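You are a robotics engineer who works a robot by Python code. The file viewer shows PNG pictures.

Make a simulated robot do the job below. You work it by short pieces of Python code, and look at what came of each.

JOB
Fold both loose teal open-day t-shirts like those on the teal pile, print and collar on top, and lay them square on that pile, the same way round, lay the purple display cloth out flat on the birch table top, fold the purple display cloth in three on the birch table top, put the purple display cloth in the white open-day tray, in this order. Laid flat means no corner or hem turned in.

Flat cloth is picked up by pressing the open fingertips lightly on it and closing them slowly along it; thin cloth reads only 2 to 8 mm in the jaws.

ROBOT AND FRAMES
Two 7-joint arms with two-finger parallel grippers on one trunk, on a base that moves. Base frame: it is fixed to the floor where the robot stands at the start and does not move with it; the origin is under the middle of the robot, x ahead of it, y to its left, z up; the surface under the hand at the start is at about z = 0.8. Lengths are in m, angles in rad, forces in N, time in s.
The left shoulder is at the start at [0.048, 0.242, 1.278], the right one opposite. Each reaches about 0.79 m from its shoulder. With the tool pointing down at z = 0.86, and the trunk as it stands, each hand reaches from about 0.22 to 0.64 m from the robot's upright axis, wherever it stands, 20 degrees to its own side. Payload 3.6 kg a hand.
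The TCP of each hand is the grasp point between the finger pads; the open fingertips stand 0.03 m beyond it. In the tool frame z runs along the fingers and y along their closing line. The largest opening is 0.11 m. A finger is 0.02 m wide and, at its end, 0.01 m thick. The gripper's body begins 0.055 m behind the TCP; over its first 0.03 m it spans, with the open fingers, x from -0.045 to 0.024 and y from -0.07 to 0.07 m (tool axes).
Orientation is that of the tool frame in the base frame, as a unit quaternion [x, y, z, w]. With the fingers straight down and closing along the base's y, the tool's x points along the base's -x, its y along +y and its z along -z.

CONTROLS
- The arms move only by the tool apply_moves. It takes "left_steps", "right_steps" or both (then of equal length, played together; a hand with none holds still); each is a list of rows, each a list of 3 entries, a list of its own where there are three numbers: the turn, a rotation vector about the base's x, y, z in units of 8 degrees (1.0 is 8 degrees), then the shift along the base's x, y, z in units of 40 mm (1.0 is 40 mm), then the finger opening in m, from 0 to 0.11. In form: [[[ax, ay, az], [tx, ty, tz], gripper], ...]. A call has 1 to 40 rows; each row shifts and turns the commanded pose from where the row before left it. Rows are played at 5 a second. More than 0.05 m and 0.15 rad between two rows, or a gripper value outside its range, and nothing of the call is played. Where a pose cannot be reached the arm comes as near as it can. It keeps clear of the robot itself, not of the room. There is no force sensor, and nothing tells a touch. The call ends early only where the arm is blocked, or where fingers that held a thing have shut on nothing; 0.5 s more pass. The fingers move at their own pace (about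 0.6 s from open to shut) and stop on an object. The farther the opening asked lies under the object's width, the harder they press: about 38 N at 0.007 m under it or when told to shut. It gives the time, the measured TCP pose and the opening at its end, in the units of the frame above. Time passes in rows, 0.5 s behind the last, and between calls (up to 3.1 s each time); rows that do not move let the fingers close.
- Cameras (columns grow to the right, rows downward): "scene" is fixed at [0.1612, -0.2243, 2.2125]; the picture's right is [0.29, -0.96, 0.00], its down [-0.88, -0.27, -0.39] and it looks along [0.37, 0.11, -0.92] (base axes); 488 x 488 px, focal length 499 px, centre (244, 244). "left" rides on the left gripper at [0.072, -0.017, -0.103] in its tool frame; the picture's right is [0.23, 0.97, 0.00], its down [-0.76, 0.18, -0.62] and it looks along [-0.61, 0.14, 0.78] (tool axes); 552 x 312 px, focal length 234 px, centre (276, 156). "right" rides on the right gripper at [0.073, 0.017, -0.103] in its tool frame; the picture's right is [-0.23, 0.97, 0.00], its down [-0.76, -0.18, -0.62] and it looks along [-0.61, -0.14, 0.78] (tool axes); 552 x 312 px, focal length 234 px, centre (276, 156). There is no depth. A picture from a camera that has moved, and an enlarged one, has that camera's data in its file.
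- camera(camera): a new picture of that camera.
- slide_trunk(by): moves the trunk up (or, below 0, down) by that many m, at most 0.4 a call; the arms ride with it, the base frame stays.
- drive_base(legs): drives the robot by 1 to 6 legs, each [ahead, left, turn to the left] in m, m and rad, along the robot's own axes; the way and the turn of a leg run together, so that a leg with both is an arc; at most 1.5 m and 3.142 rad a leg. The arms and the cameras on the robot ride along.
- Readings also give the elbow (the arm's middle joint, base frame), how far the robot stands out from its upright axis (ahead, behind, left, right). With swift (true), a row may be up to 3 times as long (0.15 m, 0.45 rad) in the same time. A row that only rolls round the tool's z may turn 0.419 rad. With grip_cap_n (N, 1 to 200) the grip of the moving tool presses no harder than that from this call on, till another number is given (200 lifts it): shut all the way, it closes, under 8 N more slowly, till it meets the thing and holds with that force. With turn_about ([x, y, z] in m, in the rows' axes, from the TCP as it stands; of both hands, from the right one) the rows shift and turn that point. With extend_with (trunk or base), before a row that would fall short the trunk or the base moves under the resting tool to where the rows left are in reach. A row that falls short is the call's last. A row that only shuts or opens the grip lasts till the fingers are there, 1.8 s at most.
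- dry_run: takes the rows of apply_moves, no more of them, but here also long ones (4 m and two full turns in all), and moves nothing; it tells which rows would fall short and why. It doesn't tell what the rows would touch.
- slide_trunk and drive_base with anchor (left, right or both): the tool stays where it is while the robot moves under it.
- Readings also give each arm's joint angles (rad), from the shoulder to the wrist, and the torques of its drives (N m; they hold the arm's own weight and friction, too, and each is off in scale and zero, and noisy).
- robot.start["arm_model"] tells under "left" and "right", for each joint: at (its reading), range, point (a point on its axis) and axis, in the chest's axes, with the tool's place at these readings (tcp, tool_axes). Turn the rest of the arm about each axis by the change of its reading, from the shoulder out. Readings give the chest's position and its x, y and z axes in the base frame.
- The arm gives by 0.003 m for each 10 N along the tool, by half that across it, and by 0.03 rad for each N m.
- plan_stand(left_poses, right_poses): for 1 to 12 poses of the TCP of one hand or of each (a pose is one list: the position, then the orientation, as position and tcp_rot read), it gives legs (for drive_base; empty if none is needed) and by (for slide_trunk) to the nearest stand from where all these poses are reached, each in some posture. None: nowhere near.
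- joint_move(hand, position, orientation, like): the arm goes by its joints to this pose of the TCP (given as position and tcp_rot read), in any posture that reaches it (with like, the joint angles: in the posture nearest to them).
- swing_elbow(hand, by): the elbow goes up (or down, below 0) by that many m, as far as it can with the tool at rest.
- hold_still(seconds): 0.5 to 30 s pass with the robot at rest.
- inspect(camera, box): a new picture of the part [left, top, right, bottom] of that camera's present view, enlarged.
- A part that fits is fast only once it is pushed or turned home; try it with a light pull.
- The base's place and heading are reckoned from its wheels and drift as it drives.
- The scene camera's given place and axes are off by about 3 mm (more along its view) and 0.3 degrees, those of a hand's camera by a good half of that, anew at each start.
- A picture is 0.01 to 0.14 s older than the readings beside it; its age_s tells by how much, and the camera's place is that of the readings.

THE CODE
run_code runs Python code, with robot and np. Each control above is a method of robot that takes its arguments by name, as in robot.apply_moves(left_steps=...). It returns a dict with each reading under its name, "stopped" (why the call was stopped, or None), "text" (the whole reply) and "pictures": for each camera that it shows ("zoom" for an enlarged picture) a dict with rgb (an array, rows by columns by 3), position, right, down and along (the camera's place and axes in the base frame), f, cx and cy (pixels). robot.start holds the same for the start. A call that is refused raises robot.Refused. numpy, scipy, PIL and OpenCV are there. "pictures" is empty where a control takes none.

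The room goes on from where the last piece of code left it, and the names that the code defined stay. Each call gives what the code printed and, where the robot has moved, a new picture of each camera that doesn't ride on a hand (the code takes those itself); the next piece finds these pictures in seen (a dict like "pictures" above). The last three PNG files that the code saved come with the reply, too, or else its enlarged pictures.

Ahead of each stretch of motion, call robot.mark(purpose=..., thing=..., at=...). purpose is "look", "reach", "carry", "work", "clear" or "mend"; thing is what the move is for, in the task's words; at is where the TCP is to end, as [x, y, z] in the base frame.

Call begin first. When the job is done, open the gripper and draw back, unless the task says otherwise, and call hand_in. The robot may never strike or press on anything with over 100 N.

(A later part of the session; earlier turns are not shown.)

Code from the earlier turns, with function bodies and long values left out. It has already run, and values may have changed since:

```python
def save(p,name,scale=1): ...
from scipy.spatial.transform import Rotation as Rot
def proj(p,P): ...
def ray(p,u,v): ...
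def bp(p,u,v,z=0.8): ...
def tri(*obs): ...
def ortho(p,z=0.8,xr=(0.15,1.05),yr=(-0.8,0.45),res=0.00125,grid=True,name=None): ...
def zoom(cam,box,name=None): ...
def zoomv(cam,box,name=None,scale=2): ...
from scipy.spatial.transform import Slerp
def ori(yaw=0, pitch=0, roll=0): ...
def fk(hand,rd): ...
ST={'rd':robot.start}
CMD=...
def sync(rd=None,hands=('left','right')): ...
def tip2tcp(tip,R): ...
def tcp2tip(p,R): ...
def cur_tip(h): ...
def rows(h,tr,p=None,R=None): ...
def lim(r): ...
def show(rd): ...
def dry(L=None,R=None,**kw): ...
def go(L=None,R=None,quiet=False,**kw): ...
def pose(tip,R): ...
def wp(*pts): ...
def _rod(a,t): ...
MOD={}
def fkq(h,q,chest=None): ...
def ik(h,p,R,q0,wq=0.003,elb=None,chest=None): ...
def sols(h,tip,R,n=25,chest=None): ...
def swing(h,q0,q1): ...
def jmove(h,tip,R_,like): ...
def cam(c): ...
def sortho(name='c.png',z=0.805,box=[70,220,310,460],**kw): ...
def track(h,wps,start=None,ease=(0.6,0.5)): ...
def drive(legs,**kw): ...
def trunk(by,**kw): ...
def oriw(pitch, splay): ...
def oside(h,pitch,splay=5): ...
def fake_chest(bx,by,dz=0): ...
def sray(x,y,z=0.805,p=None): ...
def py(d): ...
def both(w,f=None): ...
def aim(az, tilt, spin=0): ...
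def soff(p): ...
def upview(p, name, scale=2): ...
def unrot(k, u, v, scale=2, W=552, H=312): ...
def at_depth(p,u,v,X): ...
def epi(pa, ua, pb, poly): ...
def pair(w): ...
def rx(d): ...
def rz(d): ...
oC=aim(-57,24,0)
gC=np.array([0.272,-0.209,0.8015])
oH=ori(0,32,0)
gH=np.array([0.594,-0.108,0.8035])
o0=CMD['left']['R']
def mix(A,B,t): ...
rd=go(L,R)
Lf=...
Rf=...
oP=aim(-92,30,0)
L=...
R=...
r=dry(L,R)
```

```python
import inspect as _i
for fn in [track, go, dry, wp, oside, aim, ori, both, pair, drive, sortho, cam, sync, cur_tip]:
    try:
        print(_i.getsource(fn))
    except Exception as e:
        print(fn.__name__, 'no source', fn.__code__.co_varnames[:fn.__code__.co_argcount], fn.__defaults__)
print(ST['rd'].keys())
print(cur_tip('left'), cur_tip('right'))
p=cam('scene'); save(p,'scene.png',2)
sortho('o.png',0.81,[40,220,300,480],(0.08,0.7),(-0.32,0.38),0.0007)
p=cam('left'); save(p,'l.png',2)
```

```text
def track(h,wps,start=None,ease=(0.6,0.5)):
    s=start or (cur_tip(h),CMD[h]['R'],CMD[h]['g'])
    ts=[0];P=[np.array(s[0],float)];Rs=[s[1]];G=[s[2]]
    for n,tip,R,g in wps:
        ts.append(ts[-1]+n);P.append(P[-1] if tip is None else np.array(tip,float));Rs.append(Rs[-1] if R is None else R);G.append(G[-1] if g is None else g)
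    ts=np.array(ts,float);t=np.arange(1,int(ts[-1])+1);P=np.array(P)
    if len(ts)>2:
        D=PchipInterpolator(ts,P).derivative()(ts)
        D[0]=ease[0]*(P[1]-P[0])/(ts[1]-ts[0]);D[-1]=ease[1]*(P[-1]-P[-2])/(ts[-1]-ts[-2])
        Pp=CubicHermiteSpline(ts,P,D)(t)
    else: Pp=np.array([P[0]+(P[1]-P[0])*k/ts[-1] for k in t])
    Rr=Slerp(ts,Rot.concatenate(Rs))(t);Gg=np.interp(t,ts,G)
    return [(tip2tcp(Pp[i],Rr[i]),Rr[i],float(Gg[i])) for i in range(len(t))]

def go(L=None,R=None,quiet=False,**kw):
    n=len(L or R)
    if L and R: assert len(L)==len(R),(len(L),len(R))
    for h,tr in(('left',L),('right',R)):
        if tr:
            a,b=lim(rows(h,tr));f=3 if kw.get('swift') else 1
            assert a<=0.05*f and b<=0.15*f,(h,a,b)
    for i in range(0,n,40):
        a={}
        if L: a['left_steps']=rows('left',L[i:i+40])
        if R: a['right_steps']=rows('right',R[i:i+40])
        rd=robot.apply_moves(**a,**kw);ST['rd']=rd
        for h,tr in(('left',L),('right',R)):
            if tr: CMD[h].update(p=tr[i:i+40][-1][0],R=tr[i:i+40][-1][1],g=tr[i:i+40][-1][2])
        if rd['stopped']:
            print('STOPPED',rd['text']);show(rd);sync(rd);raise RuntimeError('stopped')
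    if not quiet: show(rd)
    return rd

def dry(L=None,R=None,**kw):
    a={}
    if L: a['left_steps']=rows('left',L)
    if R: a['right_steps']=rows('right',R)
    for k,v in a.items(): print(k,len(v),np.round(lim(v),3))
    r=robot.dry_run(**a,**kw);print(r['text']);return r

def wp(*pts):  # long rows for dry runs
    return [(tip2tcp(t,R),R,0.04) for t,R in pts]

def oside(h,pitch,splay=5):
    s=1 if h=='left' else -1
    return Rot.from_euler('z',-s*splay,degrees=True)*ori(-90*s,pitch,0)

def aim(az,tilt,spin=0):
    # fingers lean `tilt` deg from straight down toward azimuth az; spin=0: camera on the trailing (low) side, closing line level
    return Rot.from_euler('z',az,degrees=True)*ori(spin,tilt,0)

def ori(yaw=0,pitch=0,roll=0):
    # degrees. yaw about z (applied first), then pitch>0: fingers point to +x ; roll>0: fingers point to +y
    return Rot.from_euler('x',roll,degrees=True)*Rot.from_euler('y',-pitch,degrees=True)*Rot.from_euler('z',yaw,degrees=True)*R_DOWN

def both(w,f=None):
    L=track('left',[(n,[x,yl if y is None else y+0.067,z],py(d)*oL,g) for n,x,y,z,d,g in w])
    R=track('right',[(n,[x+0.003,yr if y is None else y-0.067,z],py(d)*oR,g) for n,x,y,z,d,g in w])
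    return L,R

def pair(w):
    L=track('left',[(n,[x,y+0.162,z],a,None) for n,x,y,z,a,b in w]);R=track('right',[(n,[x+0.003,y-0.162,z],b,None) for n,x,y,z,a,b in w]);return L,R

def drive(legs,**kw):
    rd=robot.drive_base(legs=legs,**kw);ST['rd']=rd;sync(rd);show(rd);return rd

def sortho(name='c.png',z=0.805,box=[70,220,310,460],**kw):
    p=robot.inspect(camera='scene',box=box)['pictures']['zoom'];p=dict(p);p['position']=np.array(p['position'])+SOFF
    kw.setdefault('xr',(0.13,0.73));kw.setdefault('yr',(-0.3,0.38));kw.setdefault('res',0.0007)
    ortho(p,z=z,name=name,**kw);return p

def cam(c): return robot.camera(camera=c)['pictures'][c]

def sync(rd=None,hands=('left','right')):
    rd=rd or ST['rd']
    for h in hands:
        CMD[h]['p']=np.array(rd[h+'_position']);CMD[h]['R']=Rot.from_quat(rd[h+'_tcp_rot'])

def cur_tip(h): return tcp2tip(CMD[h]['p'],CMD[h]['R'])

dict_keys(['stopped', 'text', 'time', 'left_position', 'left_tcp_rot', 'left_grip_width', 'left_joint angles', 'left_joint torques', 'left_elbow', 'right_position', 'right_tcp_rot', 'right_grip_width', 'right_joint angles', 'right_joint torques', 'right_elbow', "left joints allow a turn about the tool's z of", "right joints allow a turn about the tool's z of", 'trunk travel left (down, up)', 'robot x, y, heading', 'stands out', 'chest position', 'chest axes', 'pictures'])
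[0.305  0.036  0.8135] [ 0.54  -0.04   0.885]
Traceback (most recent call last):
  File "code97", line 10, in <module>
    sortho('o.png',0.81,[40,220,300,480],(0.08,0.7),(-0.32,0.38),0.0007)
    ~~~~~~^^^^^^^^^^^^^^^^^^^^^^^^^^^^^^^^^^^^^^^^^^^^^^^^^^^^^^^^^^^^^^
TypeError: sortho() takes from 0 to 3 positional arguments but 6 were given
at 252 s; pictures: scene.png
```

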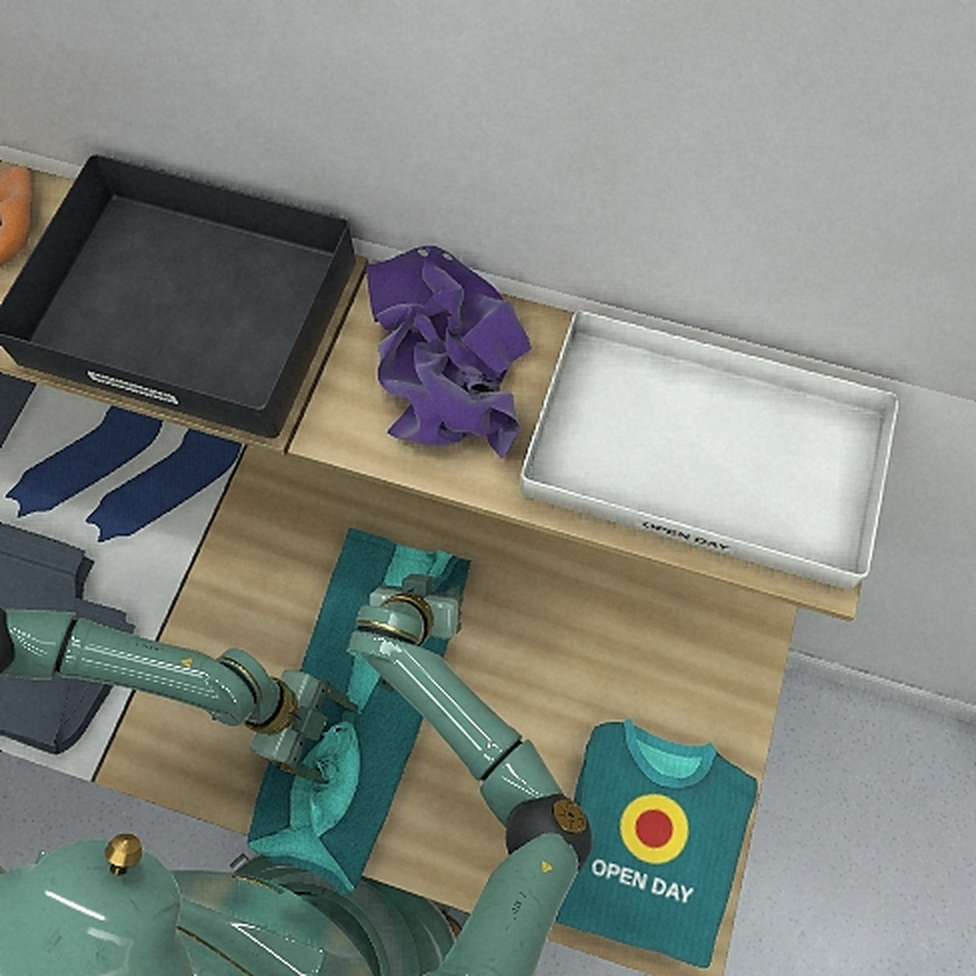

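```python
sortho('o.png',0.81,[40,220,300,480],xr=(0.08,0.7),yr=(-0.32,0.38),res=0.0007)
p=cam('left'); save(p,'l.png',2)
p=cam('right'); save(p,'r.png',2)
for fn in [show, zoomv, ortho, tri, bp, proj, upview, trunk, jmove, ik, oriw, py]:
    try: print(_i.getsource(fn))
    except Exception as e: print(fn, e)
print(ST['rd']['text'])
```

```text
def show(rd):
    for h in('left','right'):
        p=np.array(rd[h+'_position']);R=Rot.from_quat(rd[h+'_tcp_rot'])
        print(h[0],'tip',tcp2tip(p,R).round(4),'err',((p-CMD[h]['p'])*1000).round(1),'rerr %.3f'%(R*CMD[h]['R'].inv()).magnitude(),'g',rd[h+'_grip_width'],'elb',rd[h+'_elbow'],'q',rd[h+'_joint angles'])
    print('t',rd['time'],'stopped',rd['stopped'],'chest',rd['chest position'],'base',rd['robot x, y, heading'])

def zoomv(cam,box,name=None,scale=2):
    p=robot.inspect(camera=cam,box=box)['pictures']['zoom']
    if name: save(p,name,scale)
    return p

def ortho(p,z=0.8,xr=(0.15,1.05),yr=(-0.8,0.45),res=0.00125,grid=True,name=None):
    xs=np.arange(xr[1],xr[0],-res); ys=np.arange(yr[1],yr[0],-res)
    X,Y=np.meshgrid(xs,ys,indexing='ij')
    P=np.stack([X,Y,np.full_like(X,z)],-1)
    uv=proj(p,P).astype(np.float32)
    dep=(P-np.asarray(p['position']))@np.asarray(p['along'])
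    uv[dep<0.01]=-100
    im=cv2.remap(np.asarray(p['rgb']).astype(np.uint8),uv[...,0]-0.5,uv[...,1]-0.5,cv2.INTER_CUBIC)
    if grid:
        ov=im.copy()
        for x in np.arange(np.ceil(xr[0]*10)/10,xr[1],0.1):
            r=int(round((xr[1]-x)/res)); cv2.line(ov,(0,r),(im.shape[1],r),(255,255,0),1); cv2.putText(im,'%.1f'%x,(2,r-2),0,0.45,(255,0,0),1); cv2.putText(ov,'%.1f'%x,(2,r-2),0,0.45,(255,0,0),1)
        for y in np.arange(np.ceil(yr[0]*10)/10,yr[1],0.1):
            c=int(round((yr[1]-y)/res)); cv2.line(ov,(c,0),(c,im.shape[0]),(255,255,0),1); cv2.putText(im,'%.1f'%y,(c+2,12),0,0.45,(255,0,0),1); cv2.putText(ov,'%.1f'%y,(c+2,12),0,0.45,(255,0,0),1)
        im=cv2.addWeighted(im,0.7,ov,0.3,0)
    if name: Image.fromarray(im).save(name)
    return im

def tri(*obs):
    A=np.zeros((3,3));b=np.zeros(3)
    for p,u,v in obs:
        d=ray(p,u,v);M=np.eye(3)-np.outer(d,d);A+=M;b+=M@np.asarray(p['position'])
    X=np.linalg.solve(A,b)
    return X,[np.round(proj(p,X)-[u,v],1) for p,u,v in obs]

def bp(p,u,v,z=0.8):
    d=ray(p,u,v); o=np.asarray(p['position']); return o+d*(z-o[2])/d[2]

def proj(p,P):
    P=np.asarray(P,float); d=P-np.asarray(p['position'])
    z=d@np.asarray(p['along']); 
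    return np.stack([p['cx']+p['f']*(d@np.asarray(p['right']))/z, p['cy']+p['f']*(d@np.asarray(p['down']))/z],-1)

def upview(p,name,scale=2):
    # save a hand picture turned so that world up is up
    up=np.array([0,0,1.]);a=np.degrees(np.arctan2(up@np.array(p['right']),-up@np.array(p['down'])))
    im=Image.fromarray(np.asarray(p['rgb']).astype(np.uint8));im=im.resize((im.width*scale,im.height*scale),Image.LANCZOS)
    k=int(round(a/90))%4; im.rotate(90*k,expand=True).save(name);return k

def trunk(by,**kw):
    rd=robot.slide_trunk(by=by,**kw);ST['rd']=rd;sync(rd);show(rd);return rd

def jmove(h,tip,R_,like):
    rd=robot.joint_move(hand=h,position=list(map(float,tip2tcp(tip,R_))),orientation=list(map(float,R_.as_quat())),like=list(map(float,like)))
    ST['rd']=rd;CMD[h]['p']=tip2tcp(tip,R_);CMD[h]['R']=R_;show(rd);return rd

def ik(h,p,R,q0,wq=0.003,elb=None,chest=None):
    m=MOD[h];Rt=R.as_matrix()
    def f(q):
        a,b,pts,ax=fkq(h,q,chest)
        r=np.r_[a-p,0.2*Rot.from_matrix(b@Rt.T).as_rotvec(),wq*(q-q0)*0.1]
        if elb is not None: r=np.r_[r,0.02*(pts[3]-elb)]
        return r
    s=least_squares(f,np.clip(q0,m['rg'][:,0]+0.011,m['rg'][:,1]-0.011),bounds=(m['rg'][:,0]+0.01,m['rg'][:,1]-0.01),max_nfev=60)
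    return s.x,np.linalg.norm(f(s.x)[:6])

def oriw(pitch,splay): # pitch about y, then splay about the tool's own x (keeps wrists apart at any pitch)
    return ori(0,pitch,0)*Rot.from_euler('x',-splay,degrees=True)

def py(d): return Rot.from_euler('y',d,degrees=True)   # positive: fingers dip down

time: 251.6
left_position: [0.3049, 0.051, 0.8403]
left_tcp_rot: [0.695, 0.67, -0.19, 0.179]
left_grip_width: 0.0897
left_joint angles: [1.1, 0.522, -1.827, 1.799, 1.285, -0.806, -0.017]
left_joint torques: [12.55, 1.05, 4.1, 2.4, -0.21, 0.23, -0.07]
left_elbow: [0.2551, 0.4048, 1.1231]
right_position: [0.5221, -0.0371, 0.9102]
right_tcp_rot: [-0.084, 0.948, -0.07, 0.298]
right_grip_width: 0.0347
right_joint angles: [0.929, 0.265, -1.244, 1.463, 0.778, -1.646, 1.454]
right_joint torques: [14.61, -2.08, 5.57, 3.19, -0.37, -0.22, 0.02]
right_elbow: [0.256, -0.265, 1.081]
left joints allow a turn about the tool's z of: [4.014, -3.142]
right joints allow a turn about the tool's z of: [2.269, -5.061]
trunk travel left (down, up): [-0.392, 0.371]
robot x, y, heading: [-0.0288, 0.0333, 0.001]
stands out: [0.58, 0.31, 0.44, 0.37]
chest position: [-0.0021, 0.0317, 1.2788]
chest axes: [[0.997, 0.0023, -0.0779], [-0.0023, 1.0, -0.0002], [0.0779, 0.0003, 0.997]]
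at 252 s; pictures: o.png, l.png, r.png
```

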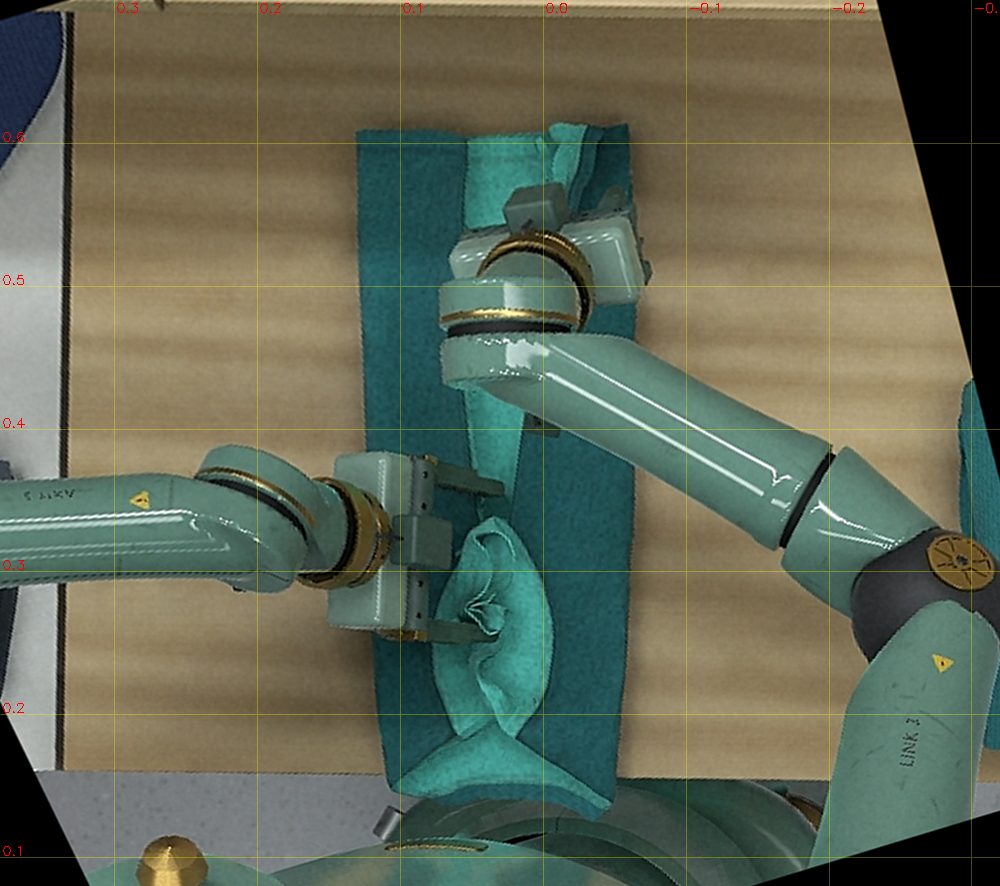

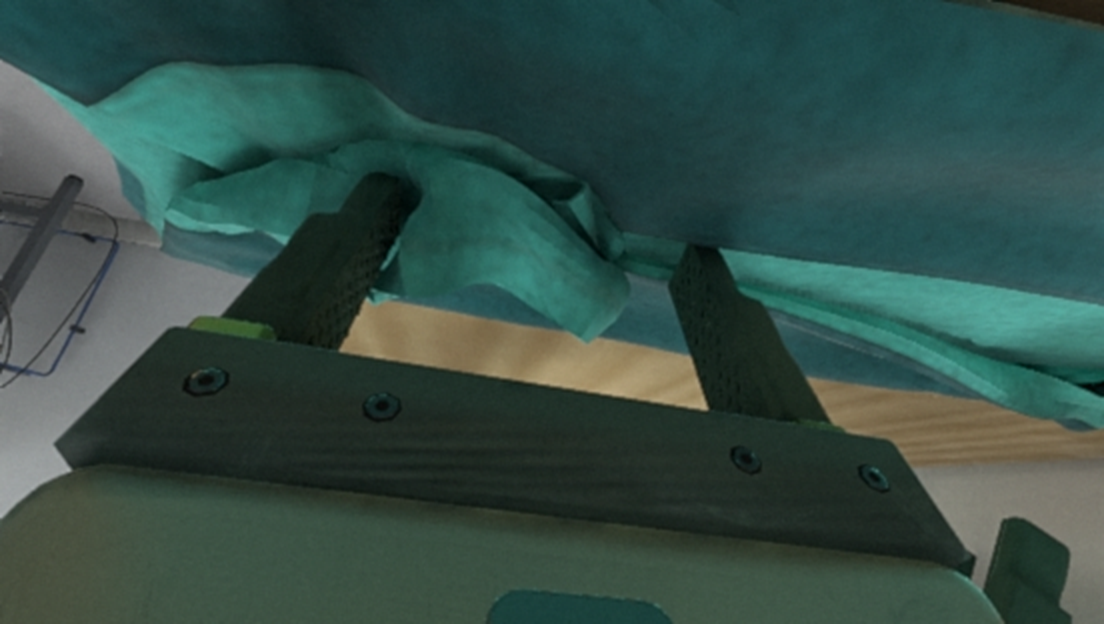

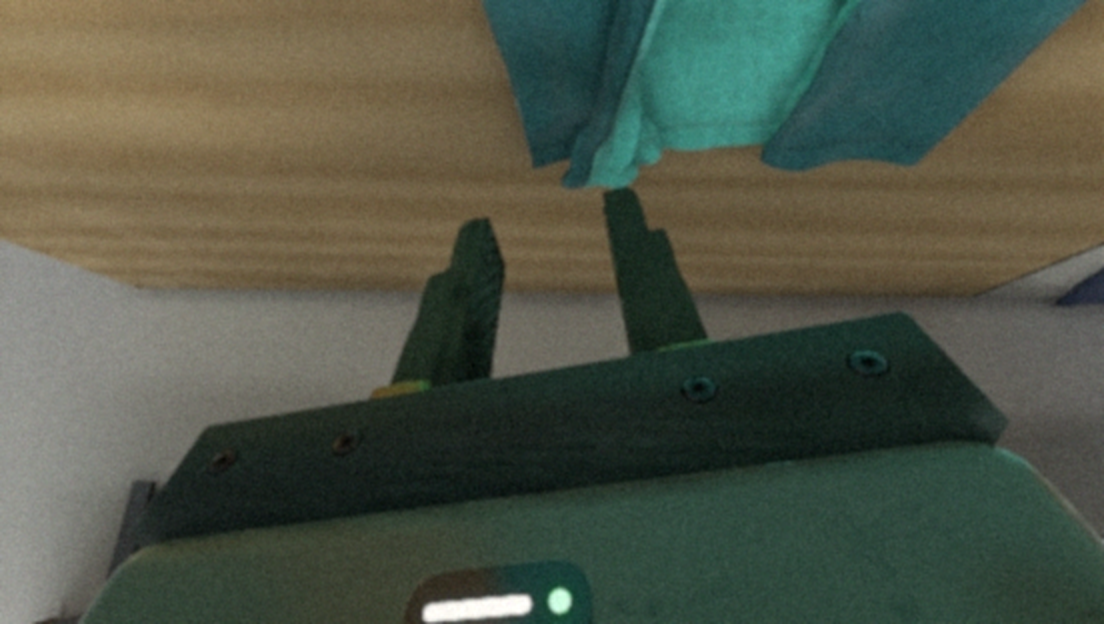

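```python
robot.mark(purpose='work',thing='second teal t-shirt',at=[0.283,0.05,0.837])
Rl=py(2.5)*aim(-92,30,0)
L=track('left',[(2,[0.305,0.036,0.8102],Rl,None),(1,None,None,None),(4,[0.283,0.036,0.8102],None,None)])
go(L,None)
sortho('o.png',0.81,[40,220,300,480],xr=(0.08,0.7),yr=(-0.32,0.38),res=0.0007)
p=cam('left'); save(p,'l.png',2)
```

```text
l tip [0.2832 0.0367 0.8105] err [0.2 0.7 0.3] rerr 0.002 g 0.0897 elb [0.2511, 0.4081, 1.118] q [1.079, 0.532, -1.836, 1.831, 1.274, -0.815, 0.017]
r tip [ 0.5397 -0.0401  0.8855] err [-0.4 -0.1  0.5] rerr 0.002 g 0.0347 elb [0.256, -0.265, 1.081] q [0.929, 0.264, -1.244, 1.461, 0.78, -1.649, 1.456]
t 253.8 stopped None chest [-0.0019, 0.0315, 1.2788] base [-0.0288, 0.0333, 0.001]
at 254 s; pictures: scene, o.png, l.png
```

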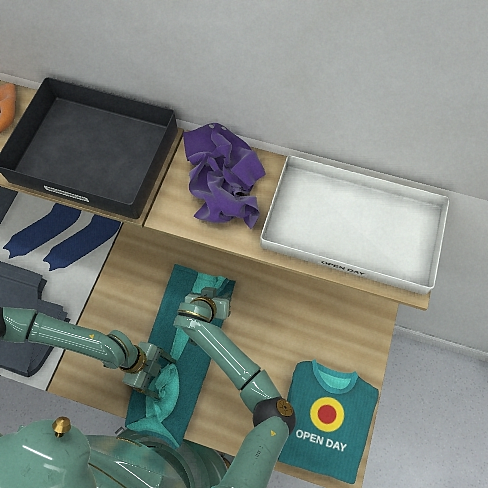

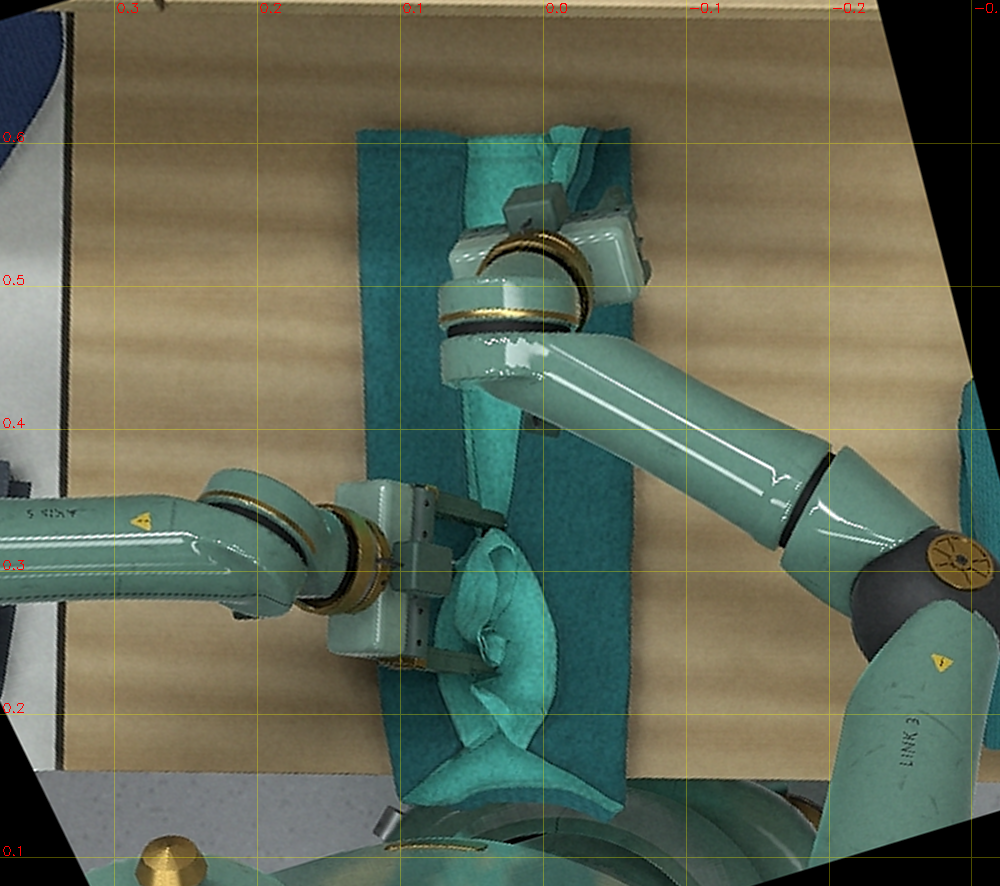

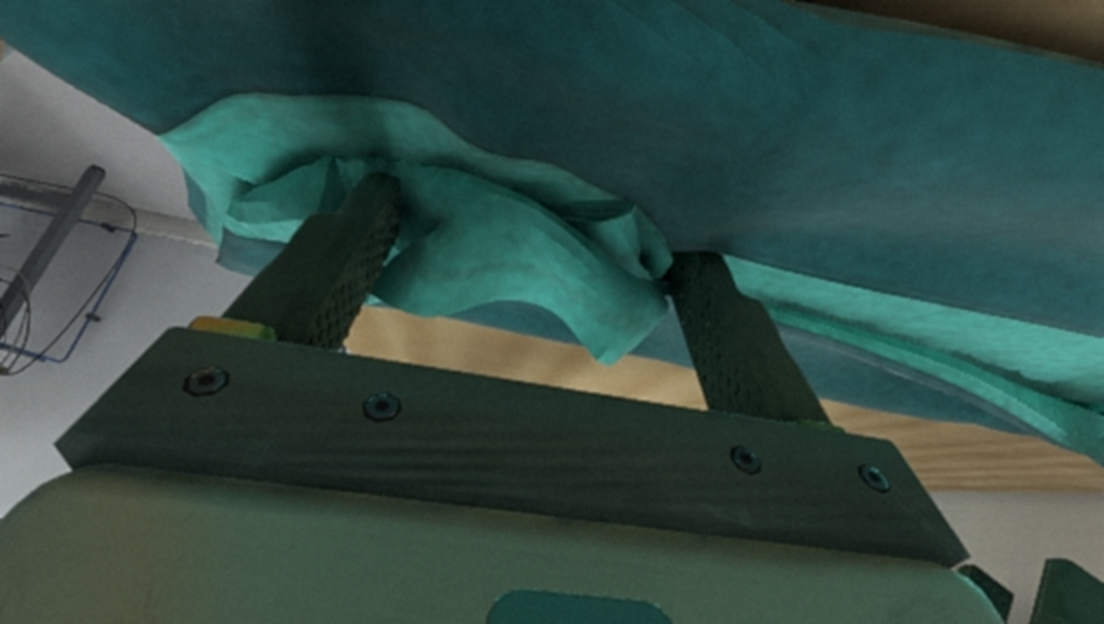

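```python
robot.mark(purpose='work',thing='second teal t-shirt',at=[0.268,0.05,0.833])
L=track('left',[(2,[0.283,0.036,0.8062],py(1.5)*aim(-92,30,0),None)])
go(L,None)
p=cam('left'); save(p,'l.png',2)
```

```text
l tip [0.283  0.0362 0.8086] err [0.1 0.1 2.4] rerr 0.006 g 0.0896 elb [0.2502, 0.4071, 1.1159] q [1.07, 0.529, -1.836, 1.833, 1.244, -0.819, 0.033]
r tip [ 0.5397 -0.04    0.8856] err [-0.4  0.   0.6] rerr 0.002 g 0.0347 elb [0.256, -0.265, 1.081] q [0.929, 0.264, -1.244, 1.459, 0.78, -1.648, 1.456]
t 254.4 stopped None chest [-0.002, 0.0316, 1.2788] base [-0.0288, 0.0333, 0.001]
at 255 s; pictures: scene, l.png
```

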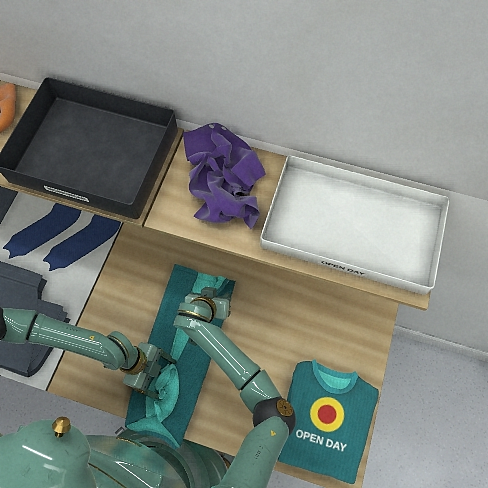

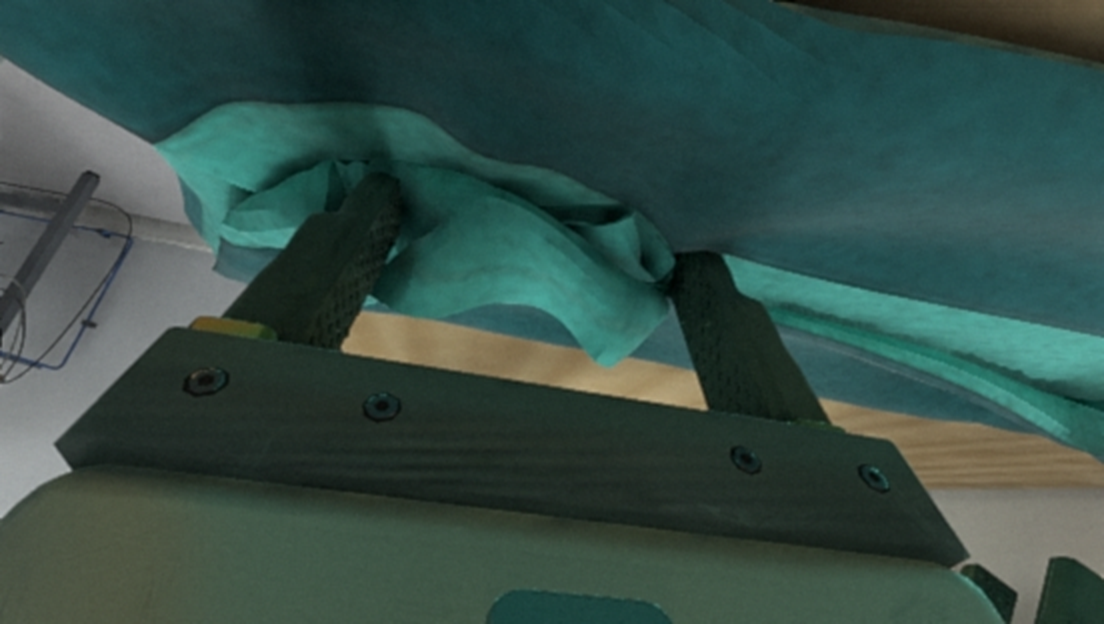

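```python
L=track('left',[(4,[0.266,0.038,0.8065],None,None)])
go(L,None)
sortho('o.png',0.81,[40,220,300,480],xr=(0.08,0.7),yr=(-0.32,0.38),res=0.0007)
p=cam('left'); save(p,'l.png',2)
```

```text
l tip [0.2662 0.0378 0.8088] err [ 0.4 -0.2  2.2] rerr 0.007 g 0.0896 elb [0.2429, 0.4131, 1.1119] q [1.044, 0.55, -1.836, 1.885, 1.178, -0.836, 0.096]
r tip [ 0.5396 -0.04    0.8856] err [-0.5  0.   0.6] rerr 0.002 g 0.0347 elb [0.256, -0.265, 1.081] q [0.929, 0.264, -1.244, 1.461, 0.78, -1.648, 1.456]
t 255.7 stopped None chest [-0.0021, 0.0316, 1.2788] base [-0.0288, 0.0333, 0.001]
at 256 s; pictures: scene, o.png, l.png
```

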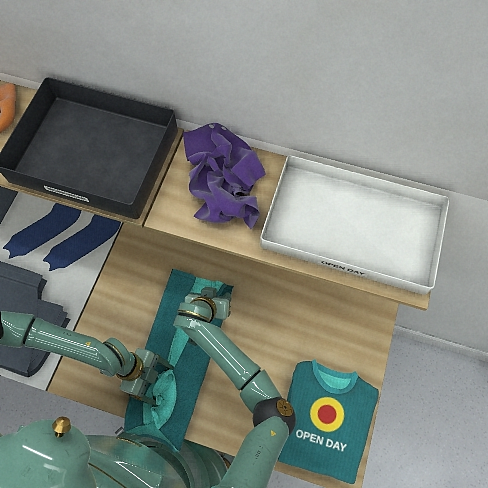

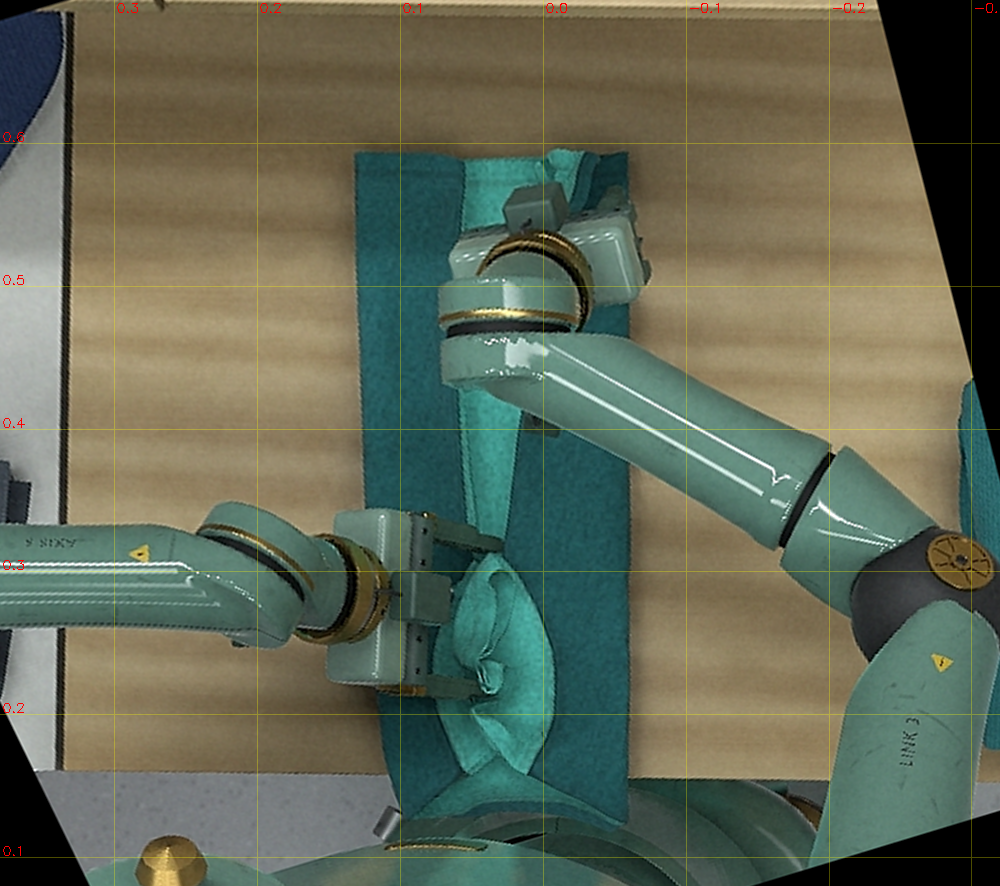

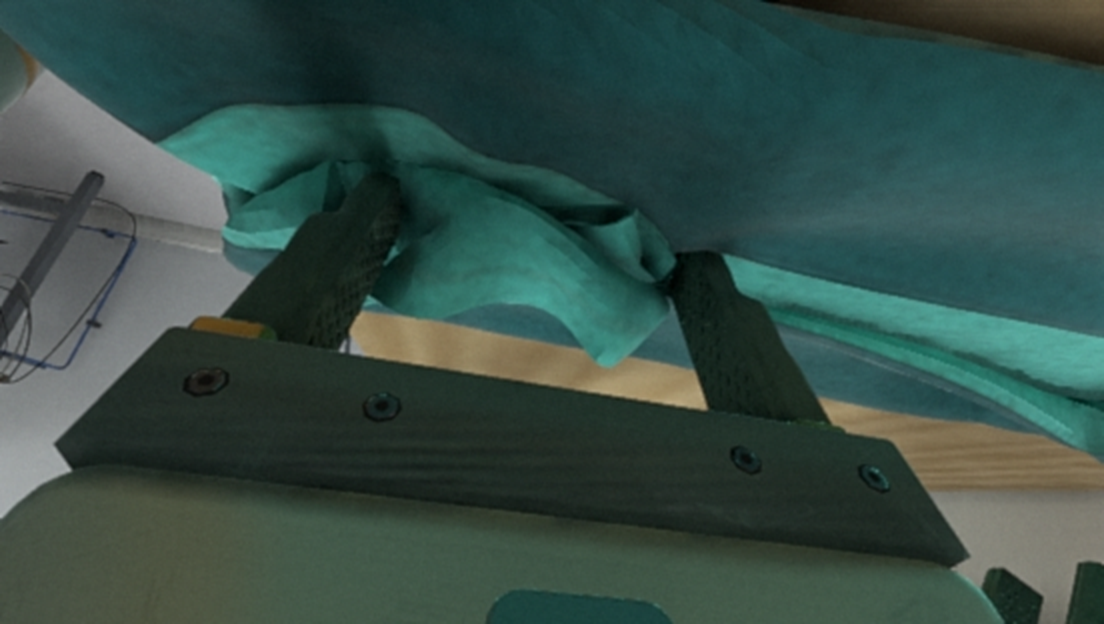

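```python
print(MOD['left']['rg'].round(2)); print(MOD['right']['rg'].round(2))
z=zoomv('scene',[105,385,205,465],'z.png',2)
print(z['rgb'].shape)
```

```text
[[-1.15  2.97]
 [-0.4   2.57]
 [-2.57  2.57]
 [ 0.03  2.51]
 [-2.86  2.86]
 [-2.86  2.86]
 [-3.    3.  ]]
[[-1.15  2.97]
 [-0.4   2.57]
 [-2.57  2.57]
 [ 0.03  2.51]
 [-2.86  2.86]
 [-2.86  2.86]
 [-3.    3.  ]]
(488, 488, 3)
at 256 s; pictures: z.png
```

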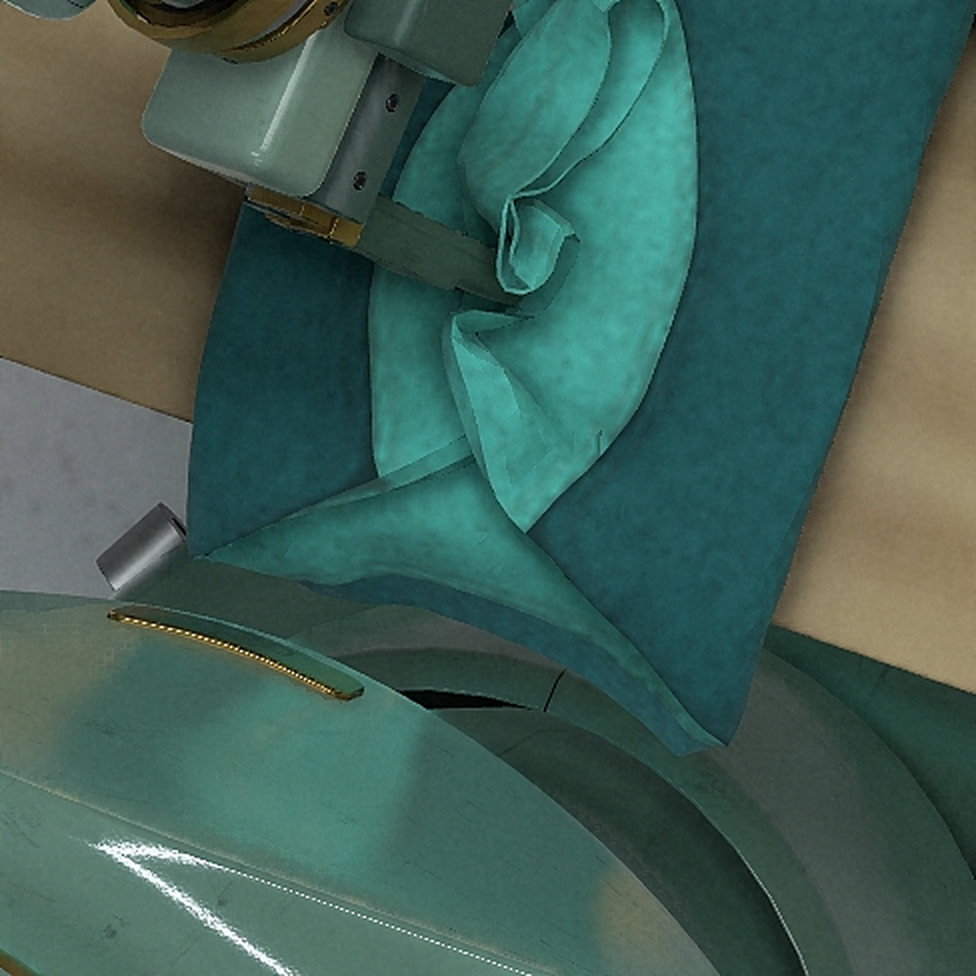

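```python
qL=np.array(ST['rd']['left_joint angles']);qR=np.array(ST['rd']['right_joint angles'])
oL=oside('left',85,12);oR=oside('right',85,12)
def seq(h,bx,by,pts,q,dz=0):
    ch=fake_chest(bx,by,dz)
    for tip,R_ in pts:
        q,e=ik(h,tip2tcp(tip,R_),R_,q,chest=ch)
        a,b,P,ax=fkq(h,q,ch)
        print(h[0],np.round(tip,3),'e %.4f'%e,q.round(2),'elb',P[3].round(2),'wr',P[5].round(2))
for bx in (-0.22,-0.25):
    print('base',bx)
    for h,y,o,q in(('left',0.085,oL,qL),('right',-0.043,oR,qR)):
        pts=[([0.1,y,0.87],mix(CMD[h]['R'],o,0.5)),([0.10,y,0.80],o),([0.15,y,0.805],o),([0.15,y,0.93],py(20)*o),([0.15,y,1.06],py(45)*o),([0.28,y,0.93],py(70)*o),([0.377,y,0.83],py(75)*o),([0.377,y,0.83],py(90)*o),([0.42,y,0.83],py(80)*o)]
        seq(h,bx,0.021,pts,q)
```

```text
base -0.22
l [0.1   0.085 0.87 ] e 0.0000 [ 0.7   0.74 -1.72  2.27  0.14 -1.41  0.56] elb [-0.03  0.45  1.07] wr [-0.04  0.16  1.02]
l [0.1   0.085 0.8  ] e 0.0000 [ 0.45  0.4  -1.94  1.49 -0.66 -1.84  1.14] elb [-0.08  0.36  1.  ] wr [-0.11  0.13  0.82]
l [0.15  0.085 0.805] e 0.0000 [ 0.55  0.39 -1.92  1.47 -0.63 -1.74  1.12] elb [-0.05  0.35  1.01] wr [-0.06  0.13  0.82]
l [0.15  0.085 0.93 ] e 0.0000 [ 0.71  0.61 -1.75  2.24 -0.06 -1.79  0.63] elb [-0.02  0.42  1.06] wr [-0.04  0.13  1.02]
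l [0.15  0.085 1.06 ] e 0.0095 [ 1.08  0.52 -1.29  2.5   1.37 -2.33  0.81] elb [0.07 0.39 1.13] wr [0.02 0.12 1.23]
l [0.28  0.085 0.93 ] e 0.0000 [ 0.96  0.43 -1.1   1.69  1.38 -1.74 -0.03] elb [0.06 0.37 1.1 ] wr [0.22 0.13 1.14]
l [0.377 0.085 0.83 ] e 0.0000 [ 1.05  0.08 -1.08  0.74  1.34 -1.34 -0.69] elb [0.09 0.26 1.11] wr [0.34 0.13 1.04]
l [0.377 0.085 0.83 ] e 0.0203 [ 1.19 -0.14 -0.89  0.19  1.41 -1.45 -0.93] elb [0.11 0.2  1.16] wr [0.37 0.14 1.05]
l [0.42  0.085 0.83 ] e 0.0248 [ 1.2  -0.13 -0.96  0.19  1.36 -1.22 -1.03] elb [0.11 0.2  1.16] wr [0.37 0.14 1.05]
r [ 0.1   -0.043  0.87 ] e 0.0000 [ 0.5   0.36 -1.75  1.99  0.11 -2.3   1.58] elb [-0.05 -0.31  1.  ] wr [-0.1  -0.02  0.97]
r [ 0.1   -0.043  0.8  ] e 0.0000 [ 0.67  0.26 -2.29  1.49 -0.19 -2.2   1.45] elb [-0.02 -0.28  1.01] wr [-0.11 -0.09  0.82]
r [ 0.15  -0.043  0.805] e 0.0000 [ 0.78  0.25 -2.31  1.47 -0.16 -2.09  1.44] elb [ 0.01 -0.28  1.03] wr [-0.06 -0.09  0.82]
r [ 0.15  -0.043  0.93 ] e 0.0000 [ 1.1   0.46 -2.16  2.23  0.26 -2.09  1.12] elb [ 0.07 -0.34  1.11] wr [-0.04 -0.09  1.02]
r [ 0.15  -0.043  1.06 ] e 0.0089 [ 1.47  0.54 -1.64  2.5   1.32 -2.02  0.94] elb [ 0.1  -0.36  1.23] wr [ 0.02 -0.08  1.23]
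r [ 0.28  -0.043  0.93 ] e 0.0000 [ 1.23  0.49 -1.46  1.69  1.45 -1.46  0.02] elb [ 0.09 -0.34  1.16] wr [ 0.22 -0.09  1.14]
r [ 0.377 -0.043  0.83 ] e 0.0000 [ 1.14  0.12 -1.36  0.74  1.54 -1.22 -0.67] elb [ 0.1  -0.23  1.13] wr [ 0.34 -0.09  1.04]
r [ 0.377 -0.043  0.83 ] e 0.0201 [ 1.21 -0.13 -1.05  0.19  1.56 -1.43 -0.92] elb [ 0.11 -0.16  1.16] wr [ 0.37 -0.09  1.05]
r [ 0.42  -0.043  0.83 ] e 0.0246 [ 1.2  -0.13 -1.06  0.19  1.45 -1.21 -1.02] elb [ 0.11 -0.16  1.16] wr [ 0.37 -0.09  1.05]
base -0.25
l [0.1   0.085 0.87 ] e 0.0000 [ 0.76  0.73 -1.69  2.22  0.19 -1.33  0.52] elb [-0.05  0.45  1.08] wr [-0.04  0.16  1.02]
l [0.1   0.085 0.8  ] e 0.0000 [ 0.47  0.4  -1.87  1.47 -0.71 -1.73  1.1 ] elb [-0.1   0.36  1.  ] wr [-0.11  0.13  0.82]
l [0.15  0.085 0.805] e 0.0000 [ 0.56  0.39 -1.86  1.43 -0.68 -1.63  1.08] elb [-0.07  0.35  1.01] wr [-0.06  0.13  0.82]
l [0.15  0.085 0.93 ] e 0.0000 [ 0.73  0.61 -1.67  2.18 -0.04 -1.68  0.56] elb [-0.04  0.42  1.06] wr [-0.04  0.13  1.02]
l [0.15  0.085 1.06 ] e 0.0000 [ 1.28  0.6  -1.45  2.45  1.26 -2.03  0.72] elb [0.05 0.41 1.18] wr [0.01 0.13 1.23]
l [0.28  0.085 0.93 ] e 0.0000 [ 1.13  0.43 -1.27  1.55  1.44 -1.56 -0.11] elb [0.06 0.37 1.14] wr [0.22 0.13 1.14]
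l [0.377 0.085 0.83 ] e 0.0035 [ 1.21 -0.13 -1.27  0.19  1.62 -1.14 -1.04] elb [0.08 0.19 1.16] wr [0.34 0.13 1.04]
l [0.377 0.085 0.83 ] e 0.0408 [ 1.23 -0.12 -1.21  0.19  1.69 -1.34 -0.96] elb [0.08 0.2  1.16] wr [0.34 0.14 1.06]
l [0.42  0.085 0.83 ] e 0.0463 [ 1.23 -0.11 -1.28  0.19  1.63 -1.11 -1.05] elb [0.08 0.2  1.16] wr [0.34 0.14 1.05]
r [ 0.1   -0.043  0.87 ] e 0.0000 [ 0.58  0.36 -1.74  1.96  0.15 -2.23  1.56] elb [-0.06 -0.31  1.01] wr [-0.1  -0.02  0.97]
r [ 0.1   -0.043  0.8  ] e 0.0000 [ 0.73  0.25 -2.3   1.46 -0.18 -2.12  1.44] elb [-0.03 -0.28  1.02] wr [-0.11 -0.09  0.82]
r [ 0.15  -0.043  0.805] e 0.0000 [ 0.83  0.24 -2.31  1.42 -0.16 -2.01  1.43] elb [-0.01 -0.27  1.04] wr [-0.06 -0.09  0.82]
r [ 0.15  -0.043  0.93 ] e 0.0000 [ 1.19  0.45 -2.17  2.18  0.28 -1.98  1.11] elb [ 0.05 -0.34  1.13] wr [-0.04 -0.09  1.02]
r [ 0.15  -0.043  1.06 ] e 0.0000 [ 1.65  0.57 -1.8   2.45  1.22 -1.76  0.87] elb [ 0.07 -0.37  1.27] wr [ 0.01 -0.09  1.23]
r [ 0.28  -0.043  0.93 ] e 0.0000 [ 1.36  0.45 -1.61  1.55  1.52 -1.3  -0.08] elb [ 0.08 -0.33  1.19] wr [ 0.22 -0.09  1.14]
r [ 0.377 -0.043  0.83 ] e 0.0033 [ 1.22 -0.13 -1.43  0.19  1.76 -1.13 -1.03] elb [ 0.08 -0.15  1.16] wr [ 0.34 -0.09  1.04]
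r [ 0.377 -0.043  0.83 ] e 0.0406 [ 1.24 -0.12 -1.29  0.19  1.76 -1.33 -0.95] elb [ 0.08 -0.16  1.16] wr [ 0.34 -0.1   1.06]
r [ 0.42  -0.043  0.83 ] e 0.0461 [ 1.23 -0.11 -1.3   0.19  1.65 -1.11 -1.04] elb [ 0.08 -0.16  1.16] wr [ 0.34 -0.1   1.05]
at 256 s; pictures: none, as the robot has not moved
```

```python
robot.mark(purpose='reach',thing='shoulder corners of the second teal t-shirt',at=[0.12,0.09,0.808])
L=track('left',[(2,[0.268,0.044,0.835],aim(-92,30,0),0.085),(3,[0.29,0.10,0.885],mix(aim(-92,30,0),oL,0.2),0.06)])
R=track('right',[(5,[0.47,-0.05,0.895],mix(CMD['right']['R'],oR,0.3),0.05)])
r=dry(L,R)
if 'every row' in r['text']:
    go(L,R)
    drive([[-0.216,-0.012,0]])
    sortho('o.png',0.81,[40,220,300,480],xr=(0.08,0.7),yr=(-0.32,0.38),res=0.0007)
```

```text
left_steps 5 [0.031 0.101]
right_steps 5 [0.015 0.1  ]
every row is in reach
l tip [0.2902 0.1001 0.8858] err [0.2 0.1 0.8] rerr 0.005 g 0.0596 elb [0.2109, 0.4799, 1.1431] q [1.07, 0.808, -1.77, 2.278, 0.813, -1.096, 0.37]
r tip [ 0.4696 -0.0498  0.8958] err [-0.3  0.   0.9] rerr 0.008 g 0.0497 elb [0.2291, -0.3, 1.0639] q [0.85, 0.386, -1.478, 1.806, 0.49, -1.873, 1.464]
t 257.5 stopped None chest [-0.0019, 0.0315, 1.2783] base [-0.0288, 0.0333, 0.001]
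l tip [0.075  0.0878 0.8865] err [0. 0. 0.] rerr 0.000 g 0.0596 elb [-0.003, 0.4679, 1.1433] q [1.07, 0.81, -1.77, 2.279, 0.815, -1.096, 0.37]
r tip [ 0.2553 -0.0622  0.8961] err [0. 0. 0.] rerr 0.000 g 0.0497 elb [0.016, -0.3129, 1.0638] q [0.85, 0.386, -1.478, 1.805, 0.49, -1.871, 1.464]
t 259.5 stopped None chest [-0.2171, 0.0194, 1.2783] base [-0.2456, 0.0202, 0.001]
at 259 s; pictures: scene, o.png
```

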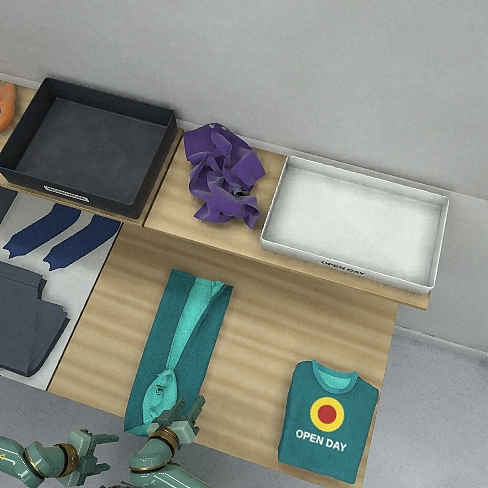

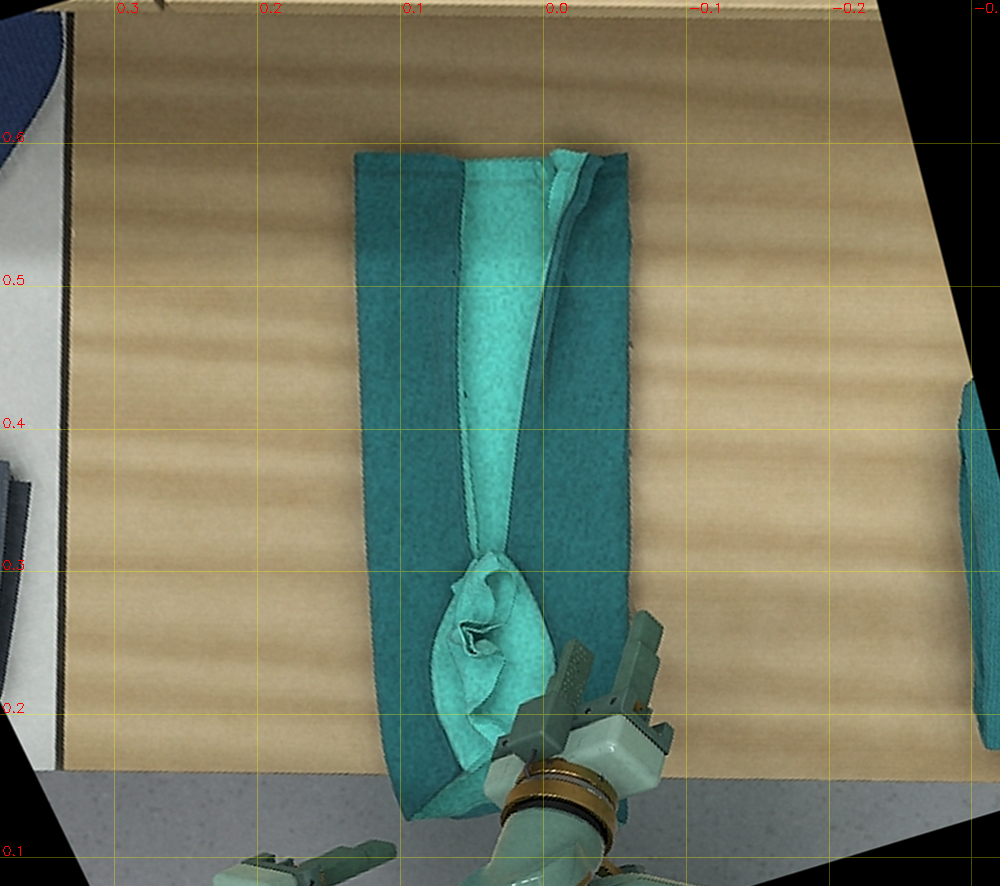

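```python
R0l=CMD['left']['R'];R0r=CMD['right']['R']
print(np.degrees((oL*R0l.inv()).magnitude()),np.degrees((oR*R0r.inv()).magnitude()))
L=track('left',[(8,[0.08,0.095,0.85],mix(R0l,oL,0.65),0.055),(5,[0.098,0.085,0.798],oL,0.055)])
R=track('right',[(8,[0.10,-0.055,0.87],mix(R0r,oR,0.65),0.055),(5,[0.098,-0.043,0.798],oR,0.055)])
r=dry(L,R)
if 'every row' in r['text']:
    go(L,R)
    pl=cam('left');upview(pl,'l.png');pr=cam('right');upview(pr,'r.png')
    sortho('o.png',0.80,[100,380,210,480],xr=(0.04,0.26),yr=(-0.12,0.16),res=0.0003)
```

```text
69.64686801204448 67.01951204312654
left_steps 13 [0.016 0.099]
right_steps 13 [0.027 0.095]
every row is in reach
l tip [0.0989 0.0843 0.7982] err [ 0.8 -0.8  0.2] rerr 0.004 g 0.0566 elb [-0.1032, 0.359, 0.9939] q [0.424, 0.407, -1.829, 1.471, -0.756, -1.714, 1.077]
r tip [ 0.0989 -0.0433  0.798 ] err [ 0.9 -0.4  0.1] rerr 0.005 g 0.0557 elb [-0.034, -0.2841, 1.0158] q [0.693, 0.272, -2.26, 1.471, -0.237, -2.105, 1.401]
t 262.5 stopped None chest [-0.2155, 0.0194, 1.2781] base [-0.2451, 0.0202, 0.001]
at 262 s; pictures: scene, l.png, r.png, o.png
```

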